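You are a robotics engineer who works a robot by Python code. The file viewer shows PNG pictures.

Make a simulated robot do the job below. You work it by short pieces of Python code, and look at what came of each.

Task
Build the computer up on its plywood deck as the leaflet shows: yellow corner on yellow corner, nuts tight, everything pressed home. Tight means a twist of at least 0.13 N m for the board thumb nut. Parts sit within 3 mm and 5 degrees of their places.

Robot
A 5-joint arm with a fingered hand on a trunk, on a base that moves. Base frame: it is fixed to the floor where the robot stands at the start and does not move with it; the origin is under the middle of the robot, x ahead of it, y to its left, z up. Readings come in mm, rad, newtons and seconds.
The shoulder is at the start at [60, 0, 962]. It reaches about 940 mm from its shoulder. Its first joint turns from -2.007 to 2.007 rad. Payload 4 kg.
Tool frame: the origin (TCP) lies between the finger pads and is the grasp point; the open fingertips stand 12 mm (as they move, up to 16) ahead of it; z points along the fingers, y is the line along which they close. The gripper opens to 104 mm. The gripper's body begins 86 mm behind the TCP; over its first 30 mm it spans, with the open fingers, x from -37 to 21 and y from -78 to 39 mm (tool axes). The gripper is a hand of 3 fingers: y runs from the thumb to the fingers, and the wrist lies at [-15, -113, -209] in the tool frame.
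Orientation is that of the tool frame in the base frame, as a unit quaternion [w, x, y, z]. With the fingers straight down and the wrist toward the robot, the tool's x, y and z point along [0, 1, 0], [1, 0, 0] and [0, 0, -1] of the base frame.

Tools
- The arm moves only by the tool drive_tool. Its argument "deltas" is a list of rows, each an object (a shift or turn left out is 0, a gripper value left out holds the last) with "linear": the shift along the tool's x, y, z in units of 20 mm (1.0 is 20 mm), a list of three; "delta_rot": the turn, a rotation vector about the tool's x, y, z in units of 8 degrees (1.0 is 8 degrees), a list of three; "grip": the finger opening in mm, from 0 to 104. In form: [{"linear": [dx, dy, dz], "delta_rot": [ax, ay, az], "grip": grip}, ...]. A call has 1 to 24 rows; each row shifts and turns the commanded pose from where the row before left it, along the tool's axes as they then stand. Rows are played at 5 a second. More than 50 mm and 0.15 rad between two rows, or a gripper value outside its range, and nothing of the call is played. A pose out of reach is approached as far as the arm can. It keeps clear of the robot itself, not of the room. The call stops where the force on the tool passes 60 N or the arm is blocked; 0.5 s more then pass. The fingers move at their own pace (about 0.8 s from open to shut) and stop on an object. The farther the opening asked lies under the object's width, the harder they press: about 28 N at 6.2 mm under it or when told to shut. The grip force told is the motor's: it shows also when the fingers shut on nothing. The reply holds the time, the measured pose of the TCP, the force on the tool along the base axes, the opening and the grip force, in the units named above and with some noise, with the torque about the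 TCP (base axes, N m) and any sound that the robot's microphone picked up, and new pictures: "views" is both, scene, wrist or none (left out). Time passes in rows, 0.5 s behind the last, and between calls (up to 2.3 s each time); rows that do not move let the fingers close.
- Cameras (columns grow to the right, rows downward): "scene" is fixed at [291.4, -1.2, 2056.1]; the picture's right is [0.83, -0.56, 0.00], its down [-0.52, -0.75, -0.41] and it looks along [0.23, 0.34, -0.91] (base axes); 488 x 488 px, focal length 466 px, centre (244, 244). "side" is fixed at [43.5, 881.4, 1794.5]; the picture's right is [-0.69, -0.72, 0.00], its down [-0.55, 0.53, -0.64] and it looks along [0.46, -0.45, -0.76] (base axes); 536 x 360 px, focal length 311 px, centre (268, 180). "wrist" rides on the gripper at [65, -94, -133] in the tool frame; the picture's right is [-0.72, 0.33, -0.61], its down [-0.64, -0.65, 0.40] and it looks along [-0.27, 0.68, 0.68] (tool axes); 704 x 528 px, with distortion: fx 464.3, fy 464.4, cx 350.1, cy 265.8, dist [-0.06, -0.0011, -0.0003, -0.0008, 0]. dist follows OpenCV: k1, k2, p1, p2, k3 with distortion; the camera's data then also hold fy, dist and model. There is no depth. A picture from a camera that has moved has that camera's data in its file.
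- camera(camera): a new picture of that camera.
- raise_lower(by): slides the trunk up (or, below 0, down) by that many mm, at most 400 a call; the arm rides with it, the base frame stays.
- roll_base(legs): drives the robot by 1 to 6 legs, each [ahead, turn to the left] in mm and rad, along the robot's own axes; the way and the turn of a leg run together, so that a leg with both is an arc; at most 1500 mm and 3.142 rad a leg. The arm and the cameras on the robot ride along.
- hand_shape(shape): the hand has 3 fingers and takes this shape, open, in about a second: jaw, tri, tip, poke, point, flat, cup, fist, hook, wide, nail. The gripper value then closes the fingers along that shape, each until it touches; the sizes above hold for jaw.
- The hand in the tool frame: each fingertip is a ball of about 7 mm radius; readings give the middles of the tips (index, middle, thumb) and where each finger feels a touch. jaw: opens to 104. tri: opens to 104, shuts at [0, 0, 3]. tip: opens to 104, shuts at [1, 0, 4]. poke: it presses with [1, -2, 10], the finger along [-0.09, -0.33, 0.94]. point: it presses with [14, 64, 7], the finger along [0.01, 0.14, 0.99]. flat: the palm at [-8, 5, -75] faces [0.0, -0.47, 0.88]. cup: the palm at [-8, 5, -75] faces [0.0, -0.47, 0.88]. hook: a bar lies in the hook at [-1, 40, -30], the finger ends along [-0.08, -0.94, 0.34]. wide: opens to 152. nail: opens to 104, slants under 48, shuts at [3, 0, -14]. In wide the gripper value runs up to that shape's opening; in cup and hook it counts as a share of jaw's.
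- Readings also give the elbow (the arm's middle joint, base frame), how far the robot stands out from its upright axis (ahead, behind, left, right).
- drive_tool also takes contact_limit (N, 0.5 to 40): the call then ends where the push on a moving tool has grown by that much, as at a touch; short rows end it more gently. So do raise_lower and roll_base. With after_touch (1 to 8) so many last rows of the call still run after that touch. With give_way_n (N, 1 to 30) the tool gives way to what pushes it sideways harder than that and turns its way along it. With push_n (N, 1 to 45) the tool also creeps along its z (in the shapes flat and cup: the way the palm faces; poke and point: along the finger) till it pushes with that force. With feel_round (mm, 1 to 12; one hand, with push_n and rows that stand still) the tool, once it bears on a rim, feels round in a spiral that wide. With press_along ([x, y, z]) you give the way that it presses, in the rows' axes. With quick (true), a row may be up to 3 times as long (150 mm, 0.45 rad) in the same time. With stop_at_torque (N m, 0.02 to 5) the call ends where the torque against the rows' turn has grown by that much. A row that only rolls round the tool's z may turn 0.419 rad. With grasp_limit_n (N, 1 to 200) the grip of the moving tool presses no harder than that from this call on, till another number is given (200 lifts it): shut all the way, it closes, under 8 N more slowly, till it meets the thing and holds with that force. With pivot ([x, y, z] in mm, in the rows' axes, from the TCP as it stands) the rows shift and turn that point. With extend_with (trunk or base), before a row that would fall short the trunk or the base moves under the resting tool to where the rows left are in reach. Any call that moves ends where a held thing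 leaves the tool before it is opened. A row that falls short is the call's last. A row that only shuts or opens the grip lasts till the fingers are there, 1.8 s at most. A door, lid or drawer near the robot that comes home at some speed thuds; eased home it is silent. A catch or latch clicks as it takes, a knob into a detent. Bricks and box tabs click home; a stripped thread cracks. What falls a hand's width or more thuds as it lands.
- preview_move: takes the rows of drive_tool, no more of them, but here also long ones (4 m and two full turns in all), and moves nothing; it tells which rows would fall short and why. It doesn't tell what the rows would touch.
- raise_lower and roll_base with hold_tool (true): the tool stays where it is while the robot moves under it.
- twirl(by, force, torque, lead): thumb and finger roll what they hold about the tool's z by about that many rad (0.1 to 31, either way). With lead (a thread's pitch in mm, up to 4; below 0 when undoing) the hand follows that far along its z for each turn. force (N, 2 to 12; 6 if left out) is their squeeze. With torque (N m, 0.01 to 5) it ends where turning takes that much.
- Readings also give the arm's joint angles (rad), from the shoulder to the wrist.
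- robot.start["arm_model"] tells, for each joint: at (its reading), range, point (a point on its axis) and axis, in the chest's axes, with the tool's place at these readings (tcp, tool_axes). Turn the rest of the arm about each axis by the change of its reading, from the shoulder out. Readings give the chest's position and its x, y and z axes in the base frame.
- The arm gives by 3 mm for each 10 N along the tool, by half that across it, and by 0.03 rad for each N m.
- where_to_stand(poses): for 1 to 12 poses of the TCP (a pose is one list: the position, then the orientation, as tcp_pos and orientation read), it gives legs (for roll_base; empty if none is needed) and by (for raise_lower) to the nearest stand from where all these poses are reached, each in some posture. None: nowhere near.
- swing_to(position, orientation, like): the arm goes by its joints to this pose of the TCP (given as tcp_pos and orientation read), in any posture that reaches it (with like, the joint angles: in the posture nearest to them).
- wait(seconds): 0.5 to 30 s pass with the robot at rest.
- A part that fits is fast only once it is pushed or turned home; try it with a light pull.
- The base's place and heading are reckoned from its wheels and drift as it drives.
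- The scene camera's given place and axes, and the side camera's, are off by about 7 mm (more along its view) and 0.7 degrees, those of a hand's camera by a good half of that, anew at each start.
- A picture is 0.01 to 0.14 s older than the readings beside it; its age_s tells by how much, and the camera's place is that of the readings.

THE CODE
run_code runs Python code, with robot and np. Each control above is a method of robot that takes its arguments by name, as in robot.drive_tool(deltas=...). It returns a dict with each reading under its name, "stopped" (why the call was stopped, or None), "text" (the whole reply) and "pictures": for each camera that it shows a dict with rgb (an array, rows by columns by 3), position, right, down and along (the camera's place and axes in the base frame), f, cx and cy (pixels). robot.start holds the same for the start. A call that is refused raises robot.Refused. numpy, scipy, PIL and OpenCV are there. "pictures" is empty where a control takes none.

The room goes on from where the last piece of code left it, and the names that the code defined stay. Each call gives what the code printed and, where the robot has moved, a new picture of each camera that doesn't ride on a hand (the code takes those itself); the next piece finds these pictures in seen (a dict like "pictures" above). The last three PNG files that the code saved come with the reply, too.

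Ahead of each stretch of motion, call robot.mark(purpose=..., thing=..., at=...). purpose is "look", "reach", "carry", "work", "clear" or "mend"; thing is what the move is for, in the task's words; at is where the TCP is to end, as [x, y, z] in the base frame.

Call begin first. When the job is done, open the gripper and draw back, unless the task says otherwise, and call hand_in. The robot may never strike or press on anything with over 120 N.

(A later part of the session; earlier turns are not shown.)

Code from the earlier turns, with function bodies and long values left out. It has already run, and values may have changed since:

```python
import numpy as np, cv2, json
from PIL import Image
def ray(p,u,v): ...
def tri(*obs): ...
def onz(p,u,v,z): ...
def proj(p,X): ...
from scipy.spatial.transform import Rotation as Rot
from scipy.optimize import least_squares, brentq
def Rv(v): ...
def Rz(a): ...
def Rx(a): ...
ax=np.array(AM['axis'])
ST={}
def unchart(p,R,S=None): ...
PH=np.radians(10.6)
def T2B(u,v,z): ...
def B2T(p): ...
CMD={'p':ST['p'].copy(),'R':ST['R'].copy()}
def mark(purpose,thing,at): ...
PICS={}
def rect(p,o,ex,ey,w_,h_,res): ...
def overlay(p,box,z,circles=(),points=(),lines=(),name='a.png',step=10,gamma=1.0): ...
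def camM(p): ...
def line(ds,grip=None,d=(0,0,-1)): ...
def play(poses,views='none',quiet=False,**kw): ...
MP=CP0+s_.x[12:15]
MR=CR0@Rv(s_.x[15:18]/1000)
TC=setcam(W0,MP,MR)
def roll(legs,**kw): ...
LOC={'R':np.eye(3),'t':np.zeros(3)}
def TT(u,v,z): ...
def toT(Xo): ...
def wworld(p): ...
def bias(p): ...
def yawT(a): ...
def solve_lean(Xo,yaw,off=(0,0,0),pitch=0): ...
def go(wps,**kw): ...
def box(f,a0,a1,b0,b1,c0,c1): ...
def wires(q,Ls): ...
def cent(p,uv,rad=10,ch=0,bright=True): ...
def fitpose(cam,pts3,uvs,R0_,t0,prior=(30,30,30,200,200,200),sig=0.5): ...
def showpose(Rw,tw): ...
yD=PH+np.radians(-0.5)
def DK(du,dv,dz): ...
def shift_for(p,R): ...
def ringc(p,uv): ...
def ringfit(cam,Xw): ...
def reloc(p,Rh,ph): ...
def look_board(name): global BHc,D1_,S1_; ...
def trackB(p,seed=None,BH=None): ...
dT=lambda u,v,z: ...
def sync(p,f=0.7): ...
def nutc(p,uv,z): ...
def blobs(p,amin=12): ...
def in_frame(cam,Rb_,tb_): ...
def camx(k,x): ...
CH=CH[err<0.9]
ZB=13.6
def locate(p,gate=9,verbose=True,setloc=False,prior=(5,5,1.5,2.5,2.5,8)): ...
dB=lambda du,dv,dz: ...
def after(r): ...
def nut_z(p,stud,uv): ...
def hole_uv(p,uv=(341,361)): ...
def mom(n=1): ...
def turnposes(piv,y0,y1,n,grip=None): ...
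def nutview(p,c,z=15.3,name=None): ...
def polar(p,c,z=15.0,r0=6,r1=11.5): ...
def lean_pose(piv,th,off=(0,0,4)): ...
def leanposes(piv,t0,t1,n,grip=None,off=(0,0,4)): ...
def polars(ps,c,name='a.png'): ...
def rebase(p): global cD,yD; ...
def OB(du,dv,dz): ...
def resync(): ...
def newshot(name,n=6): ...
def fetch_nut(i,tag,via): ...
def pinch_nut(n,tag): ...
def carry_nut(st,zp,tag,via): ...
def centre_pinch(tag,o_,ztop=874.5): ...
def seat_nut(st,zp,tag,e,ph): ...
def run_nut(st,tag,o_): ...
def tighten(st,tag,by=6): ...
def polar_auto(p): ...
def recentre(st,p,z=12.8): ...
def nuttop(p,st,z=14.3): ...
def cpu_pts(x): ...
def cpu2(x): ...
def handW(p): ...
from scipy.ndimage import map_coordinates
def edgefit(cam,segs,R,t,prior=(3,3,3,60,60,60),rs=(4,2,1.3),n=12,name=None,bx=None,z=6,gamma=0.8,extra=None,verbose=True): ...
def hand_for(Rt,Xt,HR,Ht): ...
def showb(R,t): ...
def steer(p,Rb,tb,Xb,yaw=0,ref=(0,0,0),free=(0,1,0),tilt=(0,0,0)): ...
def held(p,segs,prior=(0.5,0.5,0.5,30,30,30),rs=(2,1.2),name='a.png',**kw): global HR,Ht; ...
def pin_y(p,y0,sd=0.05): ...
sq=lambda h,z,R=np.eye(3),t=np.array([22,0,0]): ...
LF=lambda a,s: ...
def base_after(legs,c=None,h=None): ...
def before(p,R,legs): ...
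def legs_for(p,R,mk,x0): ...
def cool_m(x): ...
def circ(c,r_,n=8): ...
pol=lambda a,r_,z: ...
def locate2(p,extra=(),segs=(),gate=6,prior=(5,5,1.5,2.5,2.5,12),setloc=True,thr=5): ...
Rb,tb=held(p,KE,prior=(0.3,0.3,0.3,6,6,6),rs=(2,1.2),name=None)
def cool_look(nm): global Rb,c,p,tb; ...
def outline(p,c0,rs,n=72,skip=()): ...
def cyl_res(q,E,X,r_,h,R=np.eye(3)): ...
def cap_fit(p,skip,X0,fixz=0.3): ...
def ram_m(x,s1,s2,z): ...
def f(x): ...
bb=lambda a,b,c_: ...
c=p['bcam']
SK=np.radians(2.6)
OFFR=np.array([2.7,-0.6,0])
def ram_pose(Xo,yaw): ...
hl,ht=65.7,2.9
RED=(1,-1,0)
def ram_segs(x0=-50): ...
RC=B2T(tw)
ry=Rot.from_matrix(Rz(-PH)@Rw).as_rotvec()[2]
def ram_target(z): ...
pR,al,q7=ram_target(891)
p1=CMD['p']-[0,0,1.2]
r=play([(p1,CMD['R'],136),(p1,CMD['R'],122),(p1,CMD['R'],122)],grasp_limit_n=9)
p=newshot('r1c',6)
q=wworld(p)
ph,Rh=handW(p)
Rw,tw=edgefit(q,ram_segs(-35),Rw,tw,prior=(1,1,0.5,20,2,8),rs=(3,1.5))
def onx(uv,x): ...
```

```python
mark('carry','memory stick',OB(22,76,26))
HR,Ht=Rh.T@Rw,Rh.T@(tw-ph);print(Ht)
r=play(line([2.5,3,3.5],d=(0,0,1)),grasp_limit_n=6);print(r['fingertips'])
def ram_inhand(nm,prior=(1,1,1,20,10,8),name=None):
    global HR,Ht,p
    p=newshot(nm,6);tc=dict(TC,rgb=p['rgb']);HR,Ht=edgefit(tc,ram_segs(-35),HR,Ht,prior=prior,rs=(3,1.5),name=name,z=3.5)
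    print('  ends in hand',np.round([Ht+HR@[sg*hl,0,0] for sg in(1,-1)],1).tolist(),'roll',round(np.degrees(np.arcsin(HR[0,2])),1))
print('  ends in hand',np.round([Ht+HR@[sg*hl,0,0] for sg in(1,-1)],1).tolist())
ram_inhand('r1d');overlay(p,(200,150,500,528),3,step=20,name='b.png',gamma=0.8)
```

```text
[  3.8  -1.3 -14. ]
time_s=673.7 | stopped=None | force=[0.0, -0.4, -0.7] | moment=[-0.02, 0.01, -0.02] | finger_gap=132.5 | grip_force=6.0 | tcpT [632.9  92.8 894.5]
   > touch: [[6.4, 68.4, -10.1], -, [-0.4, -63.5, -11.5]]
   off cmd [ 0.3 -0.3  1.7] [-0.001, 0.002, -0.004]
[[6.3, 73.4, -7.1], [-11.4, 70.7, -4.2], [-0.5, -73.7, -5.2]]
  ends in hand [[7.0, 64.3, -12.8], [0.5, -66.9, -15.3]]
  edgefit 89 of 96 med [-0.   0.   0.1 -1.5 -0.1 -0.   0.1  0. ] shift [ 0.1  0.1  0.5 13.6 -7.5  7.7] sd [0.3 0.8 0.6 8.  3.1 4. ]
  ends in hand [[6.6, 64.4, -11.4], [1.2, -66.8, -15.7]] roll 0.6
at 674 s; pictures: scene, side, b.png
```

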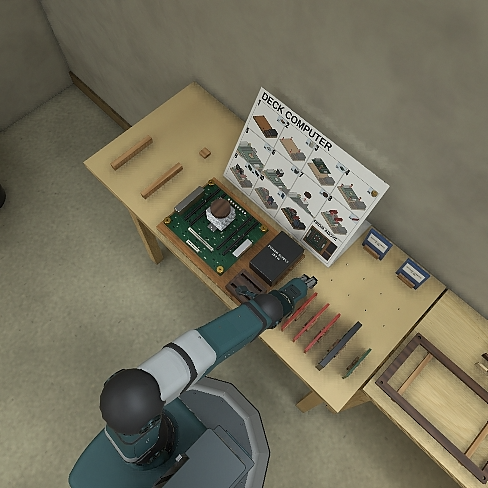

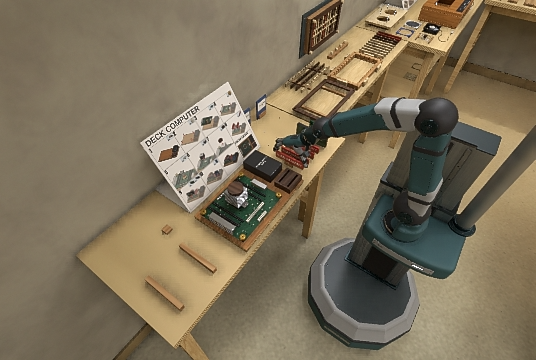

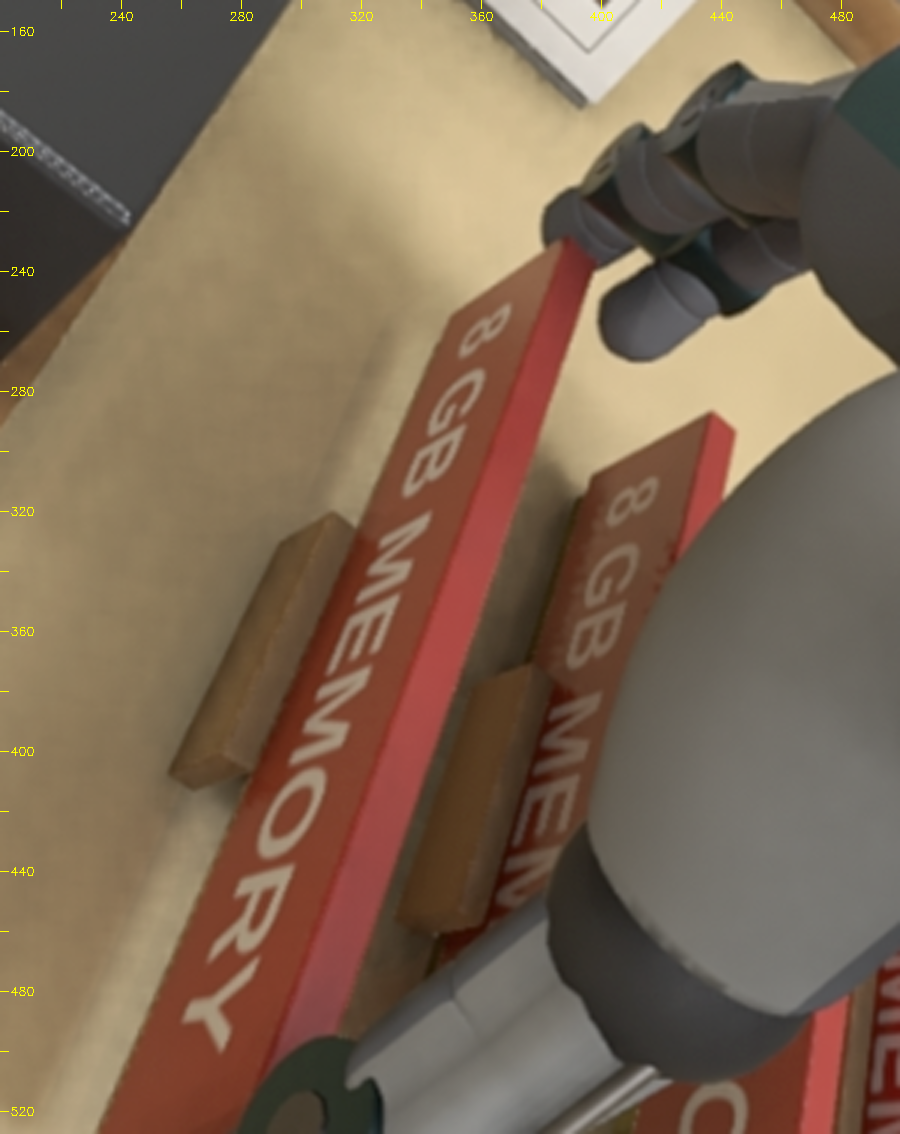

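```python
def face(cam,R,t,y,x0,x1,z0,z1,res=5):
    "the face y=const seen from +y: x grows to the left"
    return rect(cam,t+R@[x1,y,z1],R@[-1.,0,0],R@[0,0,-1.],x1-x0,z1-z0,res)
def hp(im):
    g=im[...,1].astype(np.float32);return cv2.GaussianBlur(g,(0,0),1.5)/cv2.GaussianBlur(g,(0,0),14)-1
qb_=wworld(PICS['r1b'])
R0_,t0_=edgefit(qb_,ram_segs(-35),Rz(PH-0.005)@Rx(-0.02),T2B(633.2,101.4,897.2),prior=(1,1,0.15,10,0.3,5),rs=(3,1.5));showpose(R0_,t0_)
TPL=face(qb_,R0_,t0_,ht,-70,70,-34,4);PX=[50,33,14,-4,-22,-40]
def text_pts(cam,R,t,g=14):
    F=hp(face(cam,R,t,ht,-70,70,-34,4));T_=hp(TPL);out=[]
    for x in PX:
        a,b=int((70-x-9)*5),int((70-x+9)*5);r0,r1=int((4+5)*5),int((4+22)*5)
        m=cv2.matchTemplate(F[r0-g:r1+g,max(0,a-g):b+g],T_[r0:r1,a:b],cv2.TM_CCOEFF_NORMED);m=cv2.resize(m,None,fx=5,fy=5,interpolation=cv2.INTER_CUBIC);j=np.unravel_index(m.argmax(),m.shape)
        dz,dx=(j[0]-2)/5-g,(j[1]-2)/5-g
        if m.max()>0.75: out.append((np.array([x,ht,-13.5]),proj(cam,t+R@[x-dx/5,ht,-13.5-dz/5])))
    return out
def ram_fit(cam,R,t,prior=(1,1,1,20,20,10),name=None,segs=None):
    for it in range(2):
        tp=text_pts(cam,R,t)
        ex=lambda R_,t_:np.hstack([(proj(cam,t_+R_@X)-uv)/0.15 for X,uv in tp]+[[]])
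        R,t=edgefit(cam,segs or [s for i,s in enumerate(ram_segs(-35)) if i!=3],R,t,prior=prior,rs=(2,1.2),extra=ex,verbose=it==1,name=name if it else None,z=3.5)
    print('  text',len(tp),np.round(np.abs(ex(R,t)).max()*0.15,2) if tp else None);return R,t
def ram_inhand(nm,prior=(1,1,1,20,20,10),name=None,new=True):
    global HR,Ht,p
    p=newshot(nm,6) if new else PICS[nm];tc=dict(TC,rgb=p['rgb']);HR,Ht=ram_fit(tc,HR,Ht,prior=prior,name=name)
    print('  ends in hand',np.round([Ht+HR@[sg*hl,0,0] for sg in(1,-1)],1).tolist(),'roll',round(np.degrees(np.arcsin(HR[0,2])),1))
ph,Rh=handW(PICS['r1b']);HR,Ht=Rh.T@R0_,Rh.T@(t0_-ph);ims=[TPL]
for k in('r1b','r1c','r1d'):
    ram_inhand(k,new=False);ims.append(face(dict(TC,rgb=p['rgb']),HR,Ht,ht,-70,70,-34,4))
Image.fromarray(cv2.resize(np.vstack(ims),None,fx=1.5,fy=1.5)).save('a.png')
```

```text
edgefit 94 of 96 med [-0.3 -0.  -0.   0.  -0.1  0.1  0.2  0.2] shift [ 0.7 -0.1  0.1 -4.9  0.  -0.1] sd [0.4 0.1 0.3 2.  0.3 0.6]
  centre [633.8 101.2 897.3] rot about u,v,z deg [-1.42, 0.05, -0.29]
  edgefit 83 of 84 med [-0.1 -0.   0.  -0.   0.1  0.1  0.1] shift [ 0.1 -0.1 -0.2  2.  -1.2  1. ] sd [0.2 0.3 0.5 4.3 2.6 2.1]
  text 6 0.17
  ends in hand [[6.2, 65.6, -12.1], [0.5, -65.7, -13.1]] roll 1.3
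  edgefit 83 of 84 med [-0.  -0.1  0.1  0.1  0.   0.2  0.1] shift [ 0.1 -0.1 -0.2  1.5 -0.9  0.7] sd [0.2 0.2 0.4 3.7 2.5 1.9]
  text 6 1.67
  ends in hand [[6.6, 65.5, -11.8], [1.0, -65.7, -16.0]] roll 0.2
  edgefit 69 of 84 med [-0.1  0.2  1.2 -0.   0.1  0.1  0.1] shift [-0.1  0.   0.1 -1.1  0.5 -0.6] sd [0.2 0.3 0.5 4.4 2.7 2.2]
  text 6 0.45
  ends in hand [[6.9, 65.5, -11.8], [1.0, -65.8, -15.1]] roll 0.6
at 674 s; pictures: a.png
```

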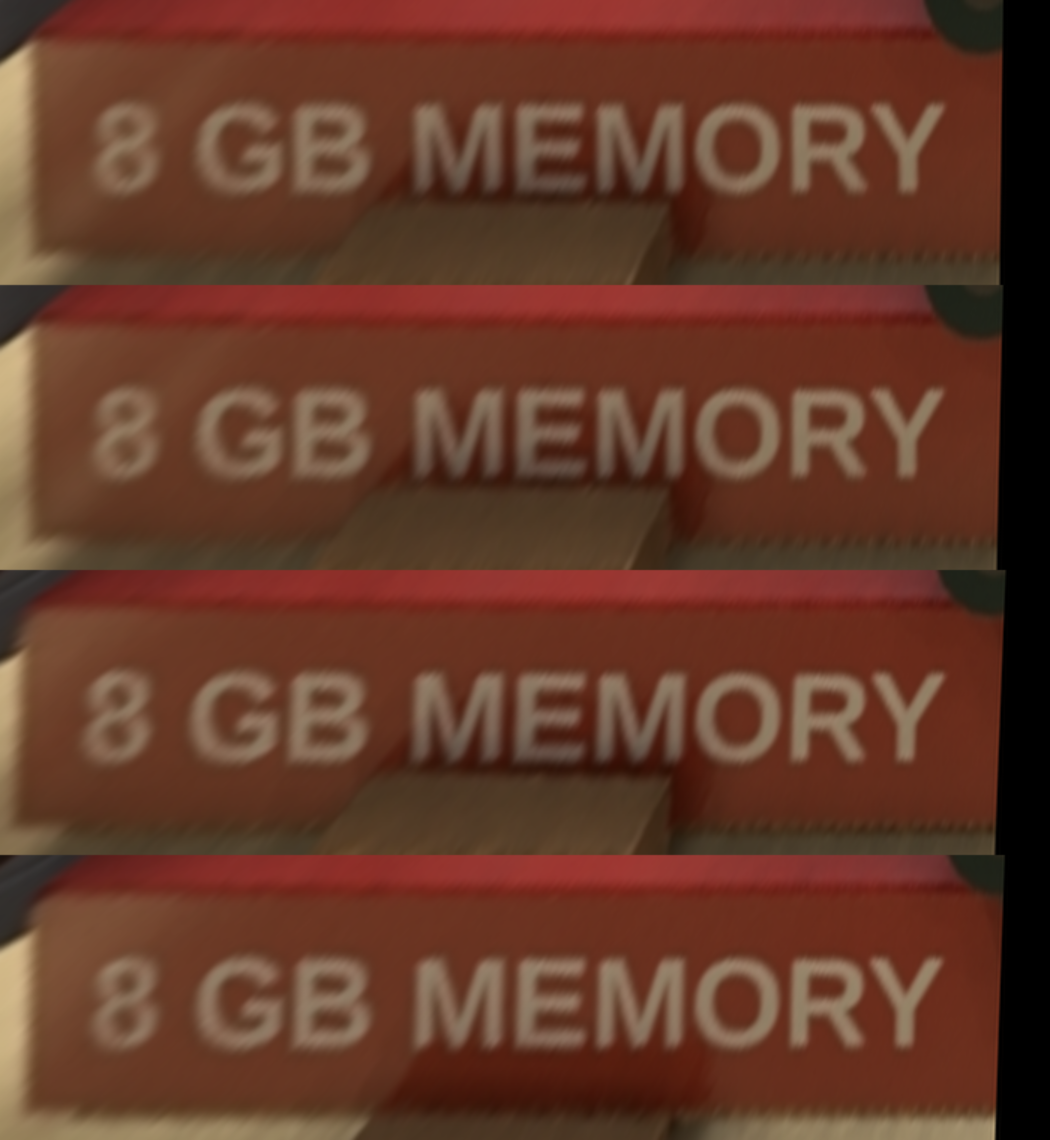

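```python
def ram_fit(cam,R,t,prior=(1,1,1,20,20,10),name=None,segs=None,verbose=True):
    sg=segs or [s for i,s in enumerate(ram_segs(-35)) if i not in(2,3)]+[((hl,ht,-10),(hl,ht,-27),RED)]
    for it in range(3):
        tp=text_pts(cam,R,t)
        ex=lambda R_,t_:np.tile(np.hstack([(proj(cam,t_+R_@X)-uv)/0.4 for X,uv in tp]+[[]]),5)
        R,t=edgefit(cam,sg,R,t,prior=prior,rs=(2.5,1.2),extra=ex,verbose=verbose and it==2,name=name if it==2 else None,z=3.5)
    if verbose: print('  text',len(tp),np.round(np.abs(ex(R,t)).max()*0.4,2) if tp else None)
    return R,t
ph,Rh=handW(PICS['r1b']);HR,Ht=Rh.T@R0_,Rh.T@(t0_-ph);ims=[TPL]
for k in('r1b','r1c','r1d'):
    ram_inhand(k,new=False);ims.append(face(dict(TC,rgb=p['rgb']),HR,Ht,ht,-70,70,-34,4))
ram_inhand('r1e');ims.append(face(dict(TC,rgb=p['rgb']),HR,Ht,ht,-70,70,-34,4))
Image.fromarray(cv2.resize(np.vstack(ims[1:]),None,fx=1.5,fy=1.5)).save('a.png')
```

```text
edgefit 83 of 84 med [-0.2 -0.  -0.1  0.1  0.1  0.1 -0.1] shift [ 0.  -0.  -0.  -0.1 -0.  -0.1] sd [0.2 0.2 0.3 3.3 2.1 1.5]
  text 6 0.14
  ends in hand [[6.1, 65.7, -12.0], [0.2, -65.5, -12.6]] roll 1.2
  edgefit 82 of 84 med [-0.2  0.  -0.   0.1  0.2  0.2 -0. ] shift [-0.1  0.1  0.2 -1.5  1.  -0.7] sd [0.2 0.2 0.4 3.3 2.4 1.6]
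  text 6 0.2
  ends in hand [[6.9, 66.0, -12.5], [-0.4, -65.2, -13.4]] roll -0.2
  edgefit 81 of 84 med [-0.3  0.1 -0.1  0.1  0.1  0.1 -0.1] shift [-0.1  0.1  0.2 -1.6  0.7 -0.7] sd [0.2 0.2 0.4 3.8 2.4 1.7]
  text 6 0.24
  ends in hand [[6.5, 66.3, -11.1], [-0.3, -65.0, -12.7]] roll 0.1
  edgefit 81 of 84 med [-0.3  0.1 -0.1  0.1  0.1  0.1 -0.1] shift [ 0.   0.  -0.1  0.9 -0.5  0.4] sd [0.2 0.2 0.4 3.7 2.3 1.6]
  text 6 0.31
  ends in hand [[6.5, 66.2, -11.1], [-0.2, -65.0, -12.8]] roll 0.2
at 674 s; pictures: a.png
```

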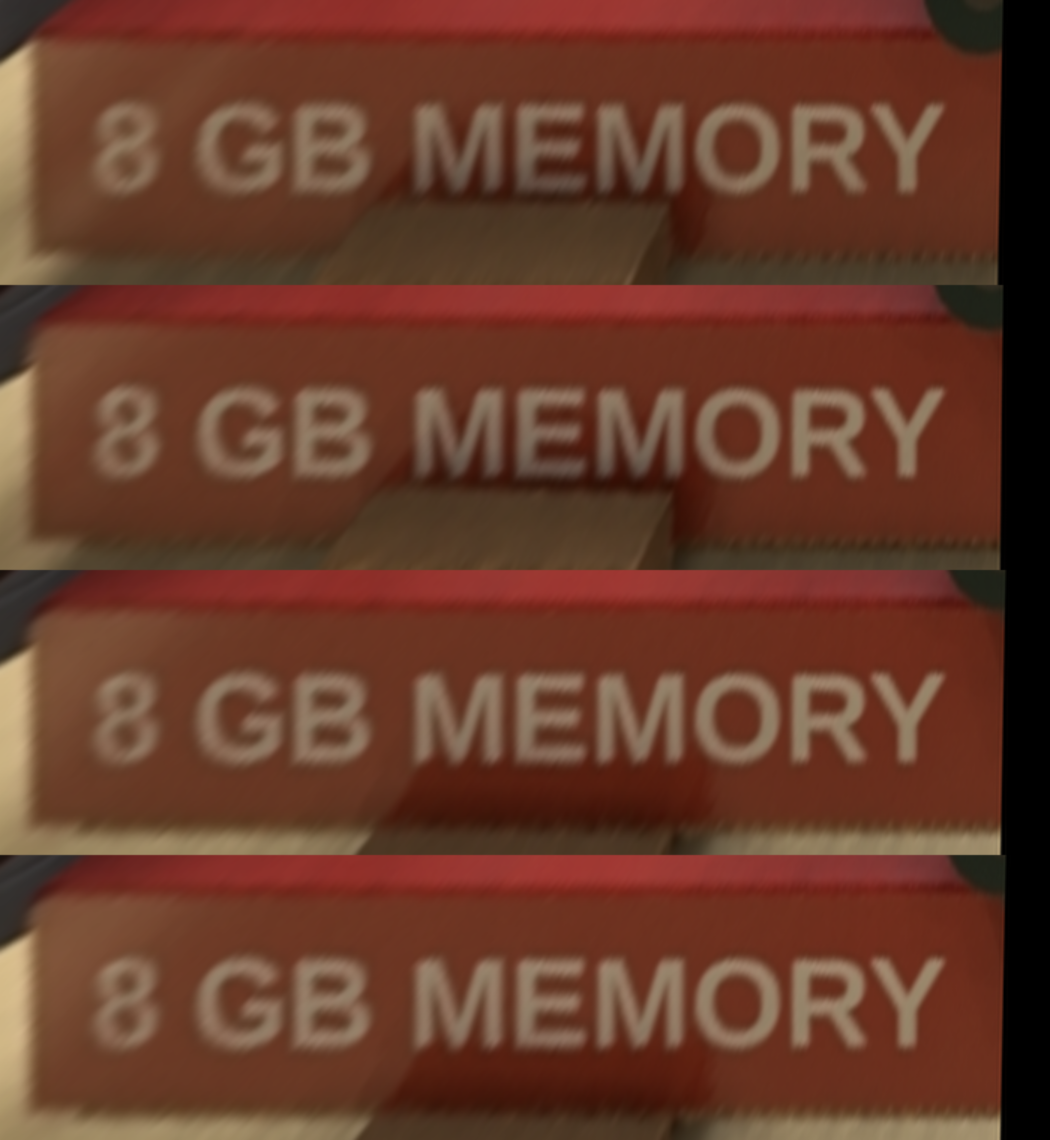

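```python
al,q7,_,_=unchart(CMD['p'],CMD['R']);t0=toT(CMD['p'])
go([(TT(t0[0],t0[1],925),al,q7),(TT(t0[0]+14,t0[1],985),al,q7),(TT(668,t0[1]-1,1018),al,q7)],step=35)
ram_inhand('r1f');print(ST['r']['fingertips'])
im=face(dict(TC,rgb=p['rgb']),HR,Ht,0.7,-70,70,-42,-22,10);Image.fromarray((255*(im/255.)**0.6).astype(np.uint8)).save('a.png')
overlay(p,(200,200,440,528),4,step=20,name='b.png',gamma=0.7,points=[proj(TC,Ht+HR@[x,0.7,-37]) for x in(11.8,-11.8)])
```

```text
time_s=675.3 | stopped=None | force=[0.0, 0.9, 0.5] | moment=[0.02, -0.02, -0.02] | finger_gap=132.7 | grip_force=5.8 | tcpT [ 666.2   91.7 1018.7]
   > touch: [[5.9, 69.1, -10.0], -, [-1.0, -63.8, -11.6]]
   off cmd [-0.8  0.3  0.7] [0.002, 0.002, -0.006]
  edgefit 67 of 84 med [-0.1 -0.  -0.   1.3  0.1  0.  -0.1] shift [ 0.1 -0.1 -0.1 -0.3 -0.2  0. ] sd [0.2 0.2 0.3 3.1 2.6 1.6]
  text 6 0.14
  ends in hand [[6.8, 66.4, -10.9], [-0.4, -64.8, -12.5]] roll 0.5
[[6.3, 73.4, -7.1], [-11.4, 70.7, -4.2], [0.2, -71.8, -6.3]]
at 675 s; pictures: scene, side, a.png, b.png
```

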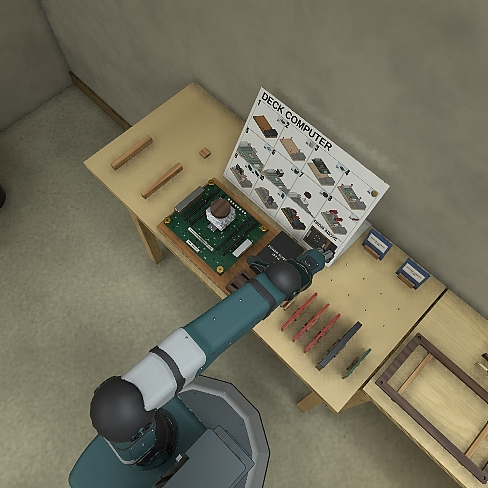

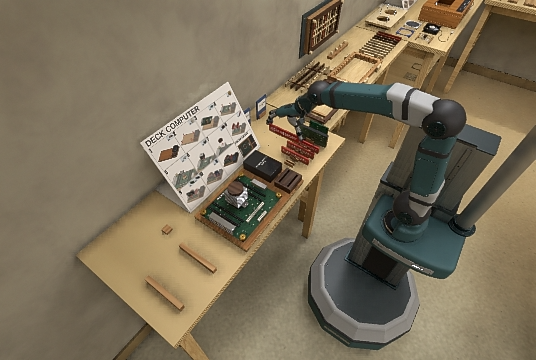

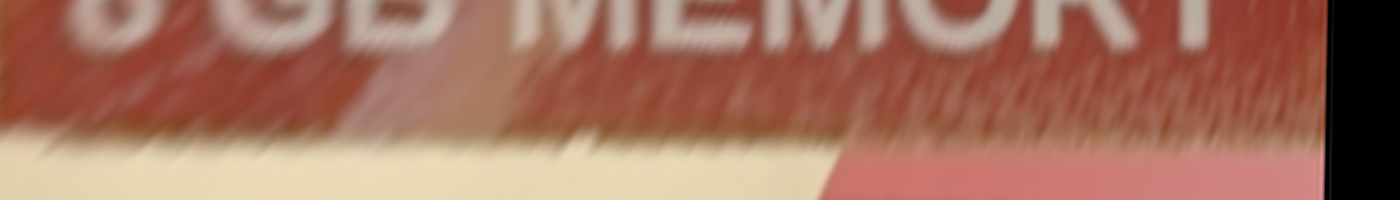

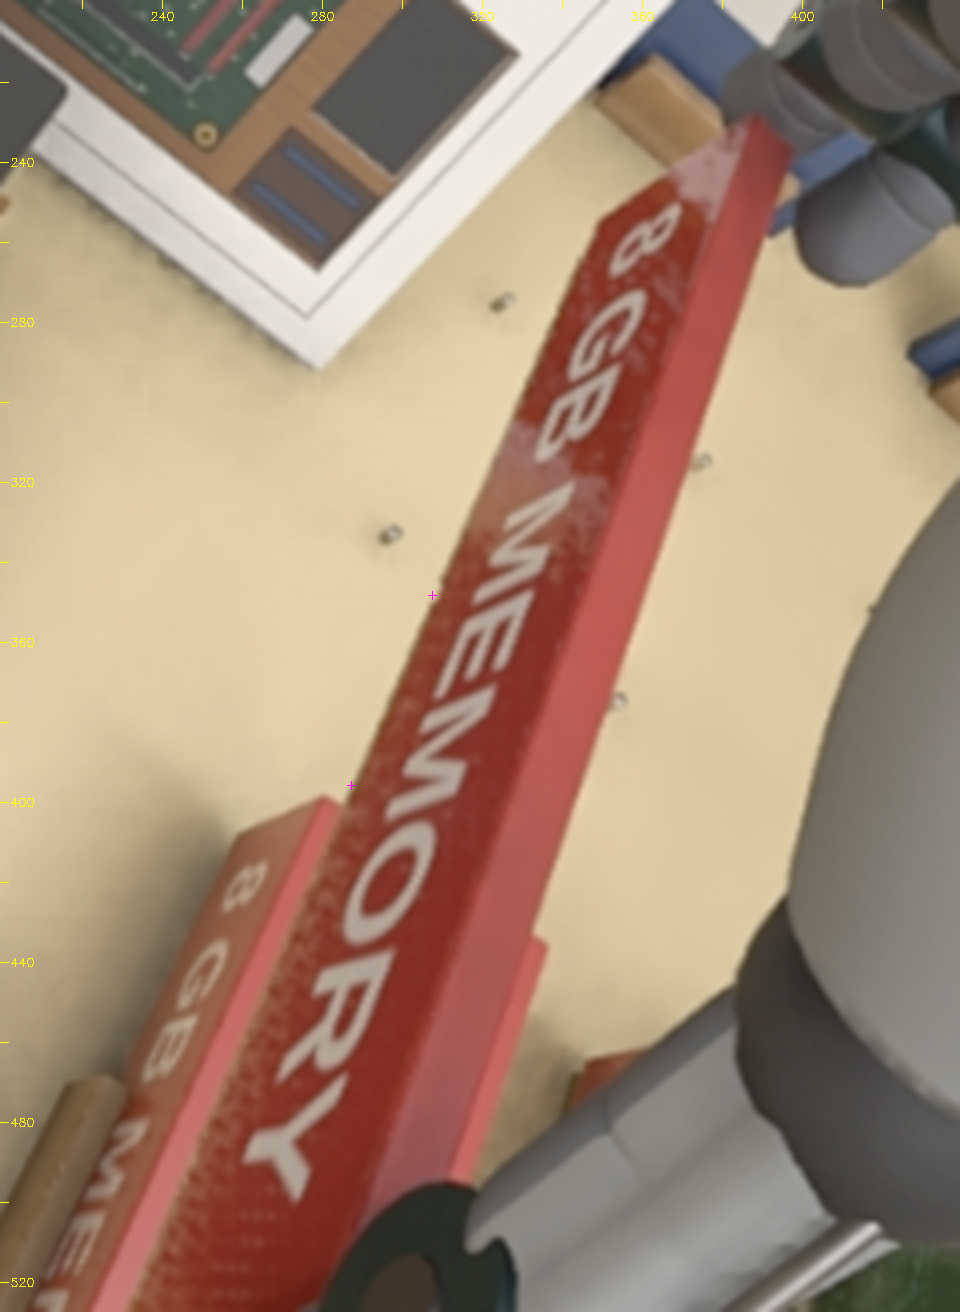

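```python
HB=36.5
def ram_over(dv,zb=32):
    global p
    pS,RS=hand_for(LOC['R']@Rz(yD),OB(22,dv,zb+HB),HR,Ht);s_=shift_for(pS,RS);r=roll([(s_,0)])
    al1,q1,off,_=unchart(pS,RS);print(' off',off)
    go([(pS+[0,0,25],al1,q1),(pS,al1,q1)],step=30)
def ram_look(nm,dv,gate=6):
    global p,Rb,tb,HR,Ht,c
    ram_inhand(nm,prior=(0.5,0.5,0.5,10,10,5));locate(p,gate=gate,setloc=True);c=p['bcam'];Rb,tb=p['bR']@HR,p['bp']+p['bR']@Ht;showb(Rb,tb)
    print('  blade ends',np.round([tb+Rb@[sg*hl,0,-HB] for sg in(1,-1)],2).tolist())
    overlay(p,(120,160,440,528),3.4,step=20,gamma=0.6,lines=wires(c,box(bb,-48,92,dv-4,dv+4,0,6.5)[1:2]+[np.array([tb+Rb@[sg*hl,0,-HB] for sg in(1,-1)])]))
ram_over(76);ram_look('r1g',76,gate=14)
```

```text
time_s=677.4 | stopped=None | force=[-0.4, 0.1, -0.5] | moment=[-0.04, -0.04, -0.01] | finger_gap=132.8 | grip_force=6.3 | tcpT [ 674.7  451.6 1018.5]
   > touch: [[6.1, 68.5, -10.6], -, [-0.2, -63.4, -11.2]]
   base [167.3 416.1  88.7] shoulder [168.6 476.1 961.8] odo [85.7, 443.4, 1.735] stands [286.0, 286.0, 326.0, 592.0] off cmd [-0.9  1.7  0.7] [-0.001, 0.002, -0.005]
 off 0.008901160322858799
time_s=678.6 | stopped=None | force=[-1.1, 0.0, -1.3] | moment=[0.01, 0.02, 0.01] | finger_gap=131.5 | grip_force=5.6 | tcpT [673.1 458.7 952.3]
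   > touch: [[5.3, 69.2, -10.0], -, [0.7, -64.0, -11.2]]
   off cmd [-3.   0.3  0.4] [-0.001, 0.004, -0.002]
  edgefit 82 of 84 med [-0.3  0.2 -0.2  0.2  0.5  0.4 -0.1] shift [-0.   0.   0.  -0.1  0.   0.1] sd [0.2 0.2 0.3 3.  2.8 1.4]
  text 6 0.31
  ends in hand [[6.8, 66.7, -10.5], [0.2, -64.5, -12.7]] roll -0.9
  located with 1 chips, rms 0.0 shift [-0.7 -6.8 -0.  -0.1  0.  -0.9] hand [18.7 66.4 56.6]
  centre [19.9 69.8 68.2] rot about du,dv,z deg [1.07, 0.48, -0.47]
  blade ends [[85.34, 69.98, 31.15], [-46.05, 71.05, 32.26]]
at 679 s; pictures: scene, side, a.png
```

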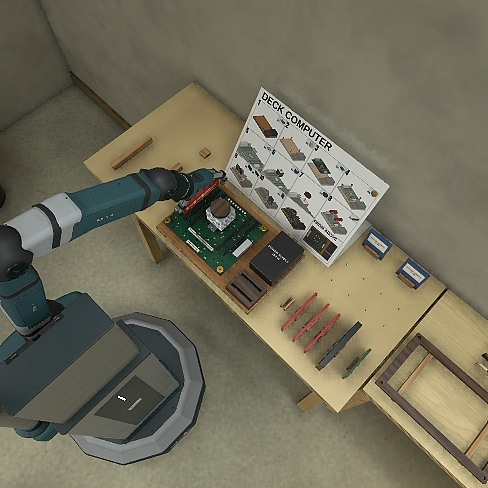

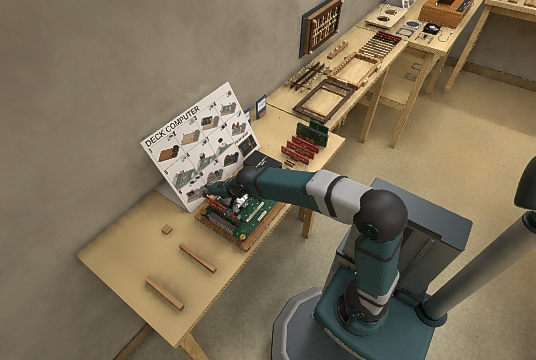

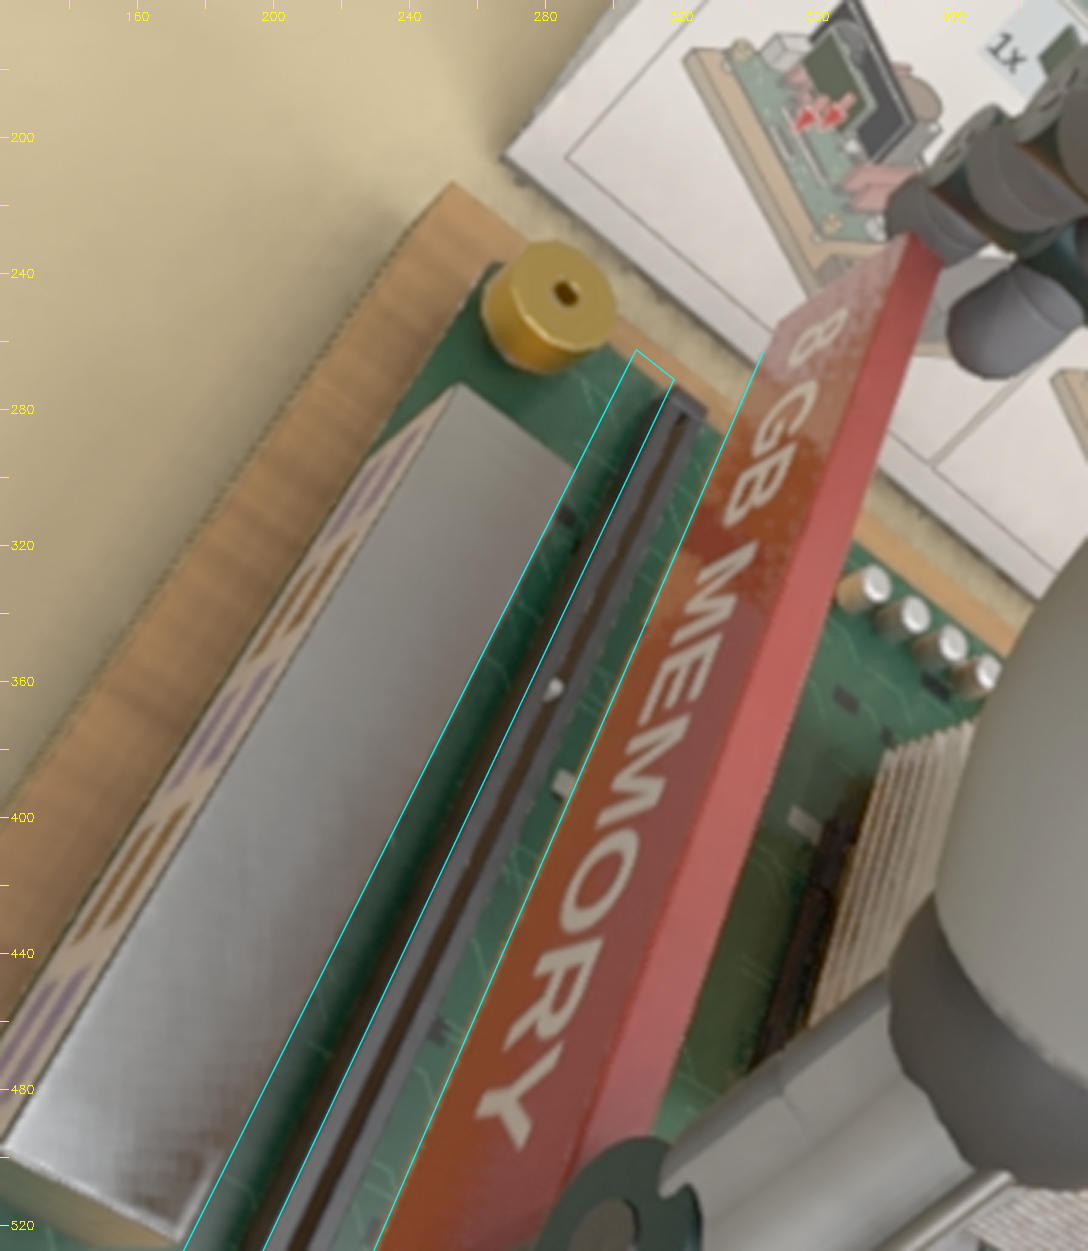

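```python
good=['cap3','cap4','cap6','cpu5','cpu12','nFRa','wide0']
locate(PICS['wide0'],verbose=False)
def tri_land(X0,names=good,rad=4,bright=True,ch=2):
    ob=[]
    for k in names:
        c_=PICS[k]['bcam'];uv=proj(c_,X0);d=np.array(X0)-c_['position']
        if d@c_['along']<0.7*np.linalg.norm(d) or not(8<uv[0]<696 and 8<uv[1]<520): continue
        try: u2=cent(PICS[k],uv,rad,ch=ch,bright=bright)
        except Exception: continue
        if np.hypot(*(np.array(u2)-uv))<3.2: ob.append((c_,*u2))
    while len(ob)>=2:
        X,res=tri(*ob)
        if max(res)<0.35: return np.round(X,2),len(ob)
        ob.pop(int(np.argmax(res)))
    return None
for dv in(76,53,-53,-76): print('key',dv,tri_land((33.8,dv,6.3)))
for st_ in[(85,104),(85,-104),(-85,104),(-85,-104)]: print('nut',st_,tri_land((*st_,14),bright=False,ch=1,rad=5))
c3=PICS['cap3']['bcam'];print(onz(c3,249,288.5,8),onz(c3,260,299,8))
```

```text
key 76 (array([33.8, 76. ,  6.6]), 7)
key 53 (array([33.8, 53. ,  6.7]), 7)
key -53 (array([ 33.7, -53. ,   6.8]), 6)
key -76 (array([ 33.9, -76. ,   6.6]), 4)
nut (85, 104) (array([ 84.9, 104.3,  14.7]), 6)
nut (85, -104) (array([ 124.1, -124.2,  -33.2]), 2)
nut (-85, 104) None
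nut (-85, -104) None
[83.1 32.1  8. ] [83.2 23.1  8. ]
at 679 s; pictures: none, as the robot has not moved
```

```python
CAPS=[t_[0] for t_ in [tri_land((83.2,32-9.1*i,8),rad=6) for i in range(8)] if t_ is not None];print(np.round(CAPS,1).tolist())
def locate3(p,segs,pts=(),first=None,prior=(4,4,1.2,2.5,2.5,10),rs=(2.5,1.3),name=None,chips=True):
    "board pose from edges, landmarks (X,bright,rad) and chips; first: (X,uv) pairs for the start"
    cam=in_frame(wworld(p),Rz(yD),DK(0,0,ZB));R,t=np.eye(3),np.zeros(3)
    if first: R,t,res=fitpose(cam,[f_[0] for f_ in first],[f_[1] for f_ in first],R,t,prior=(20,20,0.5,1,1,15))
    B_=blobs(p,5)[:,:2]
    for it in range(2):
        ob=[]
        for X,br,rad in pts:
            uv=proj(cam,R@np.array(X,float)+t)
            if not(9<uv[0]<695 and 9<uv[1]<519): continue
            try: u2=np.array(cent(p,uv,rad,ch=2 if br else 1,bright=br))
            except Exception: continue
            if np.hypot(*(u2-uv))<(3.5,1.8)[it]: ob.append((np.array(X,float),u2,0.5))
        if chips and len(B_):
            Y=CH@R.T+t;d=Y-cam['position'];vis=(d@cam['along'])>0.7*np.linalg.norm(d,axis=1);uv=proj(cam,Y[vis]);dd=np.linalg.norm(uv[:,None]-B_[None],axis=2)
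            ob+=[(X,B_[j],0.3) for X,j,m in zip(CH[vis],dd.argmin(1),dd.min(1)) if m<(2.5,1.2)[it]]
        ex=lambda R_,t_:np.r_[np.tile(np.hstack([(proj(cam,R_@X+t_)-uv)/sg for X,uv,sg in ob]+[[]]),3),(t_[2]+(R_@[22,0,0])[2])/1.0,R_[0,2]/0.003,R_[1,2]/0.003]
        R,t=edgefit(cam,segs,R,t,prior=prior,rs=rs,extra=ex,verbose=it==1,name=name if it else None,z=3)
    c=in_frame(cam,R,t);Rh=camM(c)@MR.T;ph=c['position']-Rh@MP;p['bcam']=c;p['bR']=Rh;p['bp']=ph
    print('  locate3: points',len(ob),'res',np.round([np.hypot(*(proj(c,X)-uv)) for X,uv,_ in ob],1).tolist(),'board moved',t,np.round(Rot.from_matrix(R).as_rotvec()*1000,1),'hand',ph)
    reloc(p,Rz(yD)@Rh,DK(0,0,ZB)+Rz(yD)@ph);return ph,Rh
def slot_segs(dv,a=-30,b=84): return [((x0,dv+y,6.6),(x1,dv+y,6.6)) for x0,x1 in((a,28),(40,b)) for y in(1.0,-1.0)]
LM=[((33.8,dv,6.7),True,4) for dv in(76,53,-53,-76)]+[((84.9,104.3,14.7),False,5),((85,-103.6,14.6),False,5)]+[(X,True,7) for X in CAPS]
IOE=[((-45,94.2,28.1),(25,94.2,28.1)),((-49.3,97,28.1),(-49.3,110,28.1))]
p=PICS['r1g'];locate3(p,slot_segs(76),LM,first=[((84.9,104.3,14.7),(286,245.5)),((33.8,76,6.7),(282.7,362)),((-49.3,112.7,28.2),(120.5,497.5))],rs=(1.5,1.0))
def ram_show(dv):
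    global Rb,tb,c
    c=p['bcam'];Rb,tb=p['bR']@HR,p['bp']+p['bR']@Ht;showb(Rb,tb)
    print('  blade ends',np.round([tb+Rb@[sg*hl,0,-HB] for sg in(1,-1)],2).tolist())
    overlay(p,(160,200,440,528),4,step=20,gamma=0.6,lines=wires(c,box(bb,-48,92,dv-4,dv+4,0,6.6)[1:2]+[np.array([tb+Rb@[sg*hl,0,-HB] for sg in(1,-1)])]+box(bb,-49.3,49.3,94.2,112.8,0,28.1)[1:2]))
ram_show(76)
```

```text
[[82.6, 32.0, 9.3], [83.4, 22.8, 9.8], [80.1, 12.4, 11.7], [38.6, -12.2, 35.7], [77.4, -6.2, 12.9], [77.5, -15.3, 12.2], [79.2, -23.6, 12.4]]
  edgefit 48 of 48 med [ 0.7 -0.1  0.  -0.2] shift [  0.    0.1   0.4  -0.2 -14.2   5.9] sd [0.3 0.2 0.4 1.7 5.7 2. ]
  locate3: points 5 res [1.2, 1.8, 0.3, 1.1, 2.4] board moved [ 1.  -8.6 -2.1] [ -0.3 -14.3   0.2] hand [18.6 75.  58.5]
  centre [20.  78.4 70.1] rot about du,dv,z deg [1.09, 1.29, -0.49]
  blade ends [[84.84, 78.59, 32.09], [-46.53, 79.69, 35.06]]
at 679 s; pictures: a.png
```

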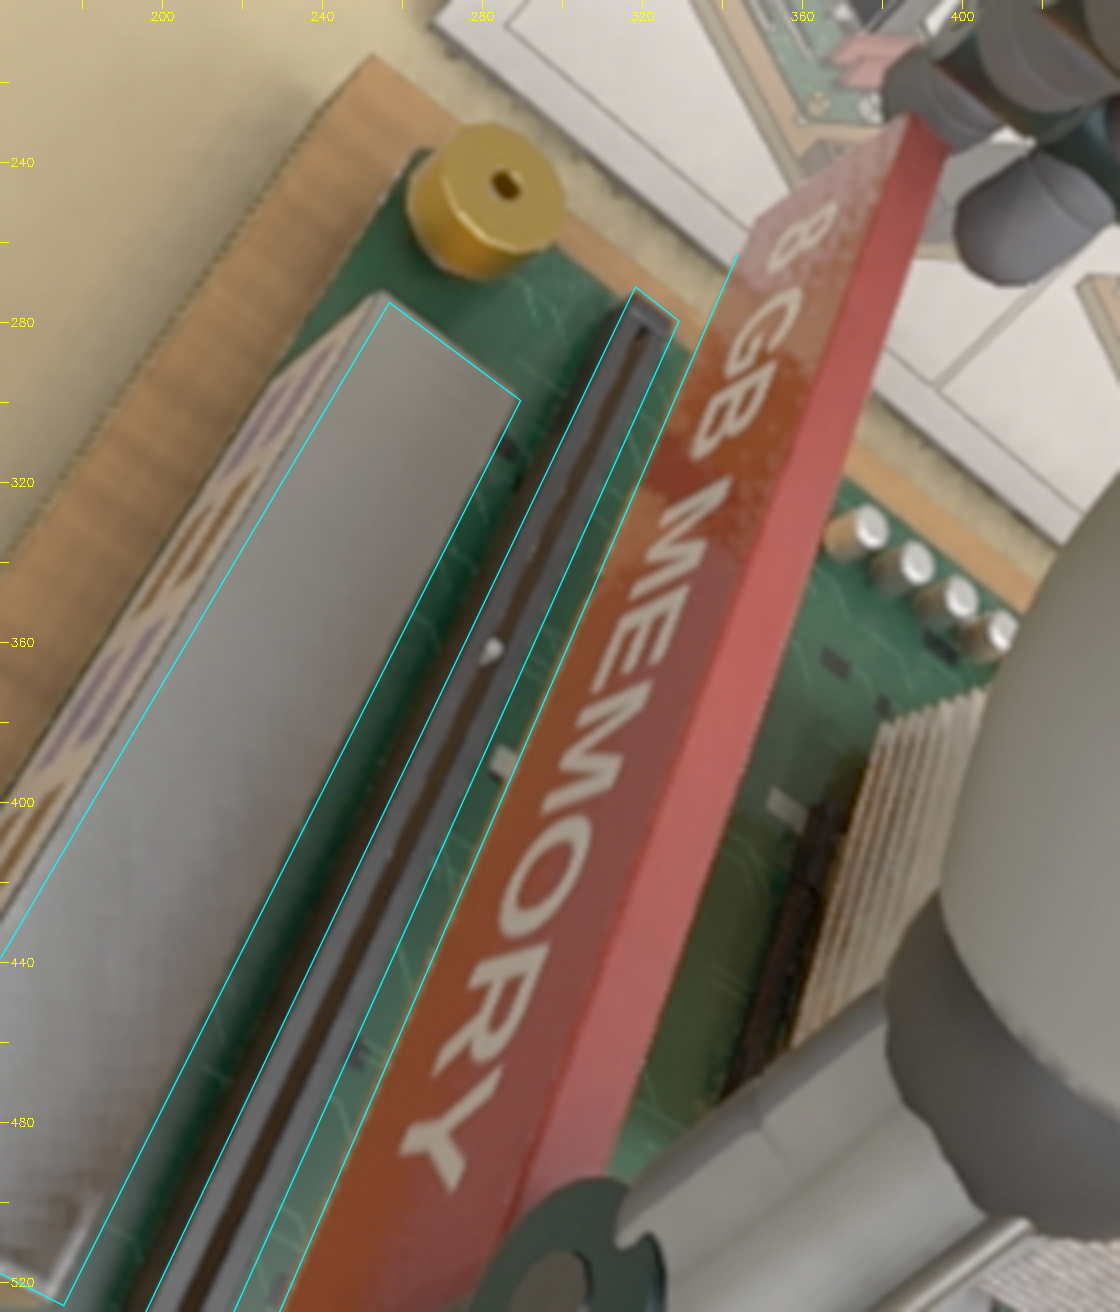

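```python
def edgefit(cam,segs,R,t,prior=(3,3,3,60,60,60),rs=(4,2,1.3),n=12,name=None,bx=None,z=6,gamma=0.8,extra=None,firm=None,verbose=True):
    "segs: (a,b[,weights rgb]) in the thing's frame; fits R,t (cam's frame) to the picture's edges"
    im=cv2.GaussianBlur(cam['rgb'].astype(np.float32),(0,0),0.6);x=np.zeros(6);imc=[spline_filter(im[...,k],3) for k in range(3)]
    P=[];D=[];Wt=[]
    for s in segs:
        a,b=np.array(s[0],float),np.array(s[1],float);k=np.linspace(0,1,n);P.append(a+k[:,None]*(b-a));D.append(np.tile((b-a)/np.linalg.norm(b-a),(n,1)));Wt.append(np.tile(s[2] if len(s)>2 else (0,0,0),(n,1)))
    P=np.vstack(P);D=np.vstack(D);Wt=np.vstack(Wt).astype(float)
    pr=lambda x,Y:proj(cam,Y@(Rv(x[3:]/1000)@R).T+t+x[:3]);rob=lambda r_:np.sign(r_)*np.sqrt(np.log1p(np.asarray(r_,float)**2))
    for r_ in rs:
        uv=pr(x,P);tg=pr(x,P+0.5*D)-uv;tg/=np.linalg.norm(tg,axis=1)[:,None];nr=np.c_[-tg[:,1],tg[:,0]]
        s_=np.arange(-r_-0.5,r_+0.51,0.1);prof=0
        for a in(-1,0,1):
            Q=uv[:,None]+a*tg[:,None]+s_[None,:,None]*nr[:,None];prof=prof+np.stack([map_coordinates(imc[k],[Q[...,1],Q[...,0]],order=3,mode='nearest',prefilter=False) for k in range(3)],-1)/3
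        g=prof[:,10:]-prof[:,:-10];sc=np.where(np.abs(Wt).sum(1)[:,None]>0,np.abs((g*Wt[:,None]).sum(2)),np.linalg.norm(g,axis=2))
        j=sc.argmax(1);off=s_[5:-5][j];ok=(j>0)&(j<sc.shape[1]-1)&(sc.max(1)>2)&(uv[:,0]>3)&(uv[:,0]<700)&(uv[:,1]>3)&(uv[:,1]<524);E=uv+off[:,None]*nr
        def f(x):
            R_,t_=Rv(x[3:]/1000)@R,t+x[:3]
            return np.r_[rob((((pr(x,P)-E)*nr).sum(1))[ok]/0.35)*0.6,x/np.array(prior),[] if extra is None else rob(extra(R_,t_)),[] if firm is None else firm(R_,t_)]
        s=least_squares(f,x);x=s.x
    res=(((pr(x,P)-E)*nr).sum(1))
    if verbose: print('  edgefit',int(ok.sum()),'of',len(ok),'med',np.round([np.median(res[i*n:(i+1)*n]) for i in range(len(segs))],1),'shift',x,'sd',np.round(np.sqrt(np.diag(np.linalg.inv(s.jac.T@s.jac))),1))
    if name:
        uv=pr(x,P);bx=bx or (int(max(0,uv[:,0].min()-15)),int(max(0,uv[:,1].min()-15)),int(min(704,uv[:,0].max()+15)),int(min(528,uv[:,1].max()+15)))
        overlay(cam,bx,z,lines=[uv[i*n:(i+1)*n] for i in range(len(segs))],circles=[(e_,0.3) for e_ in E[ok]],name=name,gamma=gamma)
    return Rv(x[3:]/1000)@R,t+x[:3]
from scipy.ndimage import spline_filter
import matplotlib;matplotlib.use('Agg');import matplotlib.pyplot as plt
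fig,ax=plt.subplots(2,3,figsize=(15,8))
for a_x,(k,dv,x0,x1) in zip(ax.ravel(),[('cap3',76,-20,25),('cap3',53,-35,25),('cap6',-53,-35,25),('cap6',-76,-35,25),('cpu5',-53,-35,25),('r1g',76,-25,25)]):
    c_=PICS[k]['bcam'];im=rect(c_,np.array([x0,dv+8,6.6]),np.array([0,-1.,0]),np.array([1.,0,0]),16,x1-x0,10).astype(float).mean(0)
    for j,cl in enumerate('rgb'): a_x.plot(8-np.arange(len(im))/10,im[:,j],cl)
    a_x.set_title('%s %d view %.2f'%(k,dv,(c_['position'][1]-dv)/(c_['position'][2]-6.6)));a_x.set_xticks(range(-8,9));a_x.grid()
plt.savefig('a.png',dpi=90)
```

```text
Traceback (most recent call last):
  File "code195", line 27, in <module>
    import matplotlib;matplotlib.use('Agg');import matplotlib.pyplot as plt
    ^^^^^^^^^^^^^^^^^
ModuleNotFoundError: No module named 'matplotlib'
at 679 s; pictures: none, as the robot has not moved
```

```python
out=[]
for k,dv,x0,x1 in [('cap3',76,-20,25),('cap3',53,-35,25),('cap6',-53,-35,25),('cap6',-76,-35,25),('cpu5',-53,-35,25),('r1g',76,-25,25)]:
    c_=PICS[k]['bcam'];im=rect(c_,np.array([x0,dv+8,6.6]),np.array([0,-1.,0]),np.array([1.,0,0]),16,x1-x0,10).astype(float).mean(0)
    I=np.full((380,480,3),255,np.uint8)
    for t_ in range(17): cv2.line(I,(t_*30,0),(t_*30,380),(210,210,210));cv2.putText(I,str(8-t_),(t_*30+2,370),0,0.4,(0,0,0))
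    for j,cl in enumerate([(255,0,0),(0,160,0),(0,0,255)]): cv2.polylines(I,[np.c_[np.arange(len(im))*3,350-im[:,j]*3].astype(np.int32)],False,cl,1,cv2.LINE_AA)
    cv2.putText(I,'%s %d view %.2f'%(k,dv,(c_['position'][1]-dv)/(c_['position'][2]-6.6)),(10,20),0,0.6,(0,0,0));out.append(I)
Image.fromarray(np.vstack([np.hstack(out[:3]),np.hstack(out[3:])])).save('a.png')
```

```text
at 679 s; pictures: a.png
```

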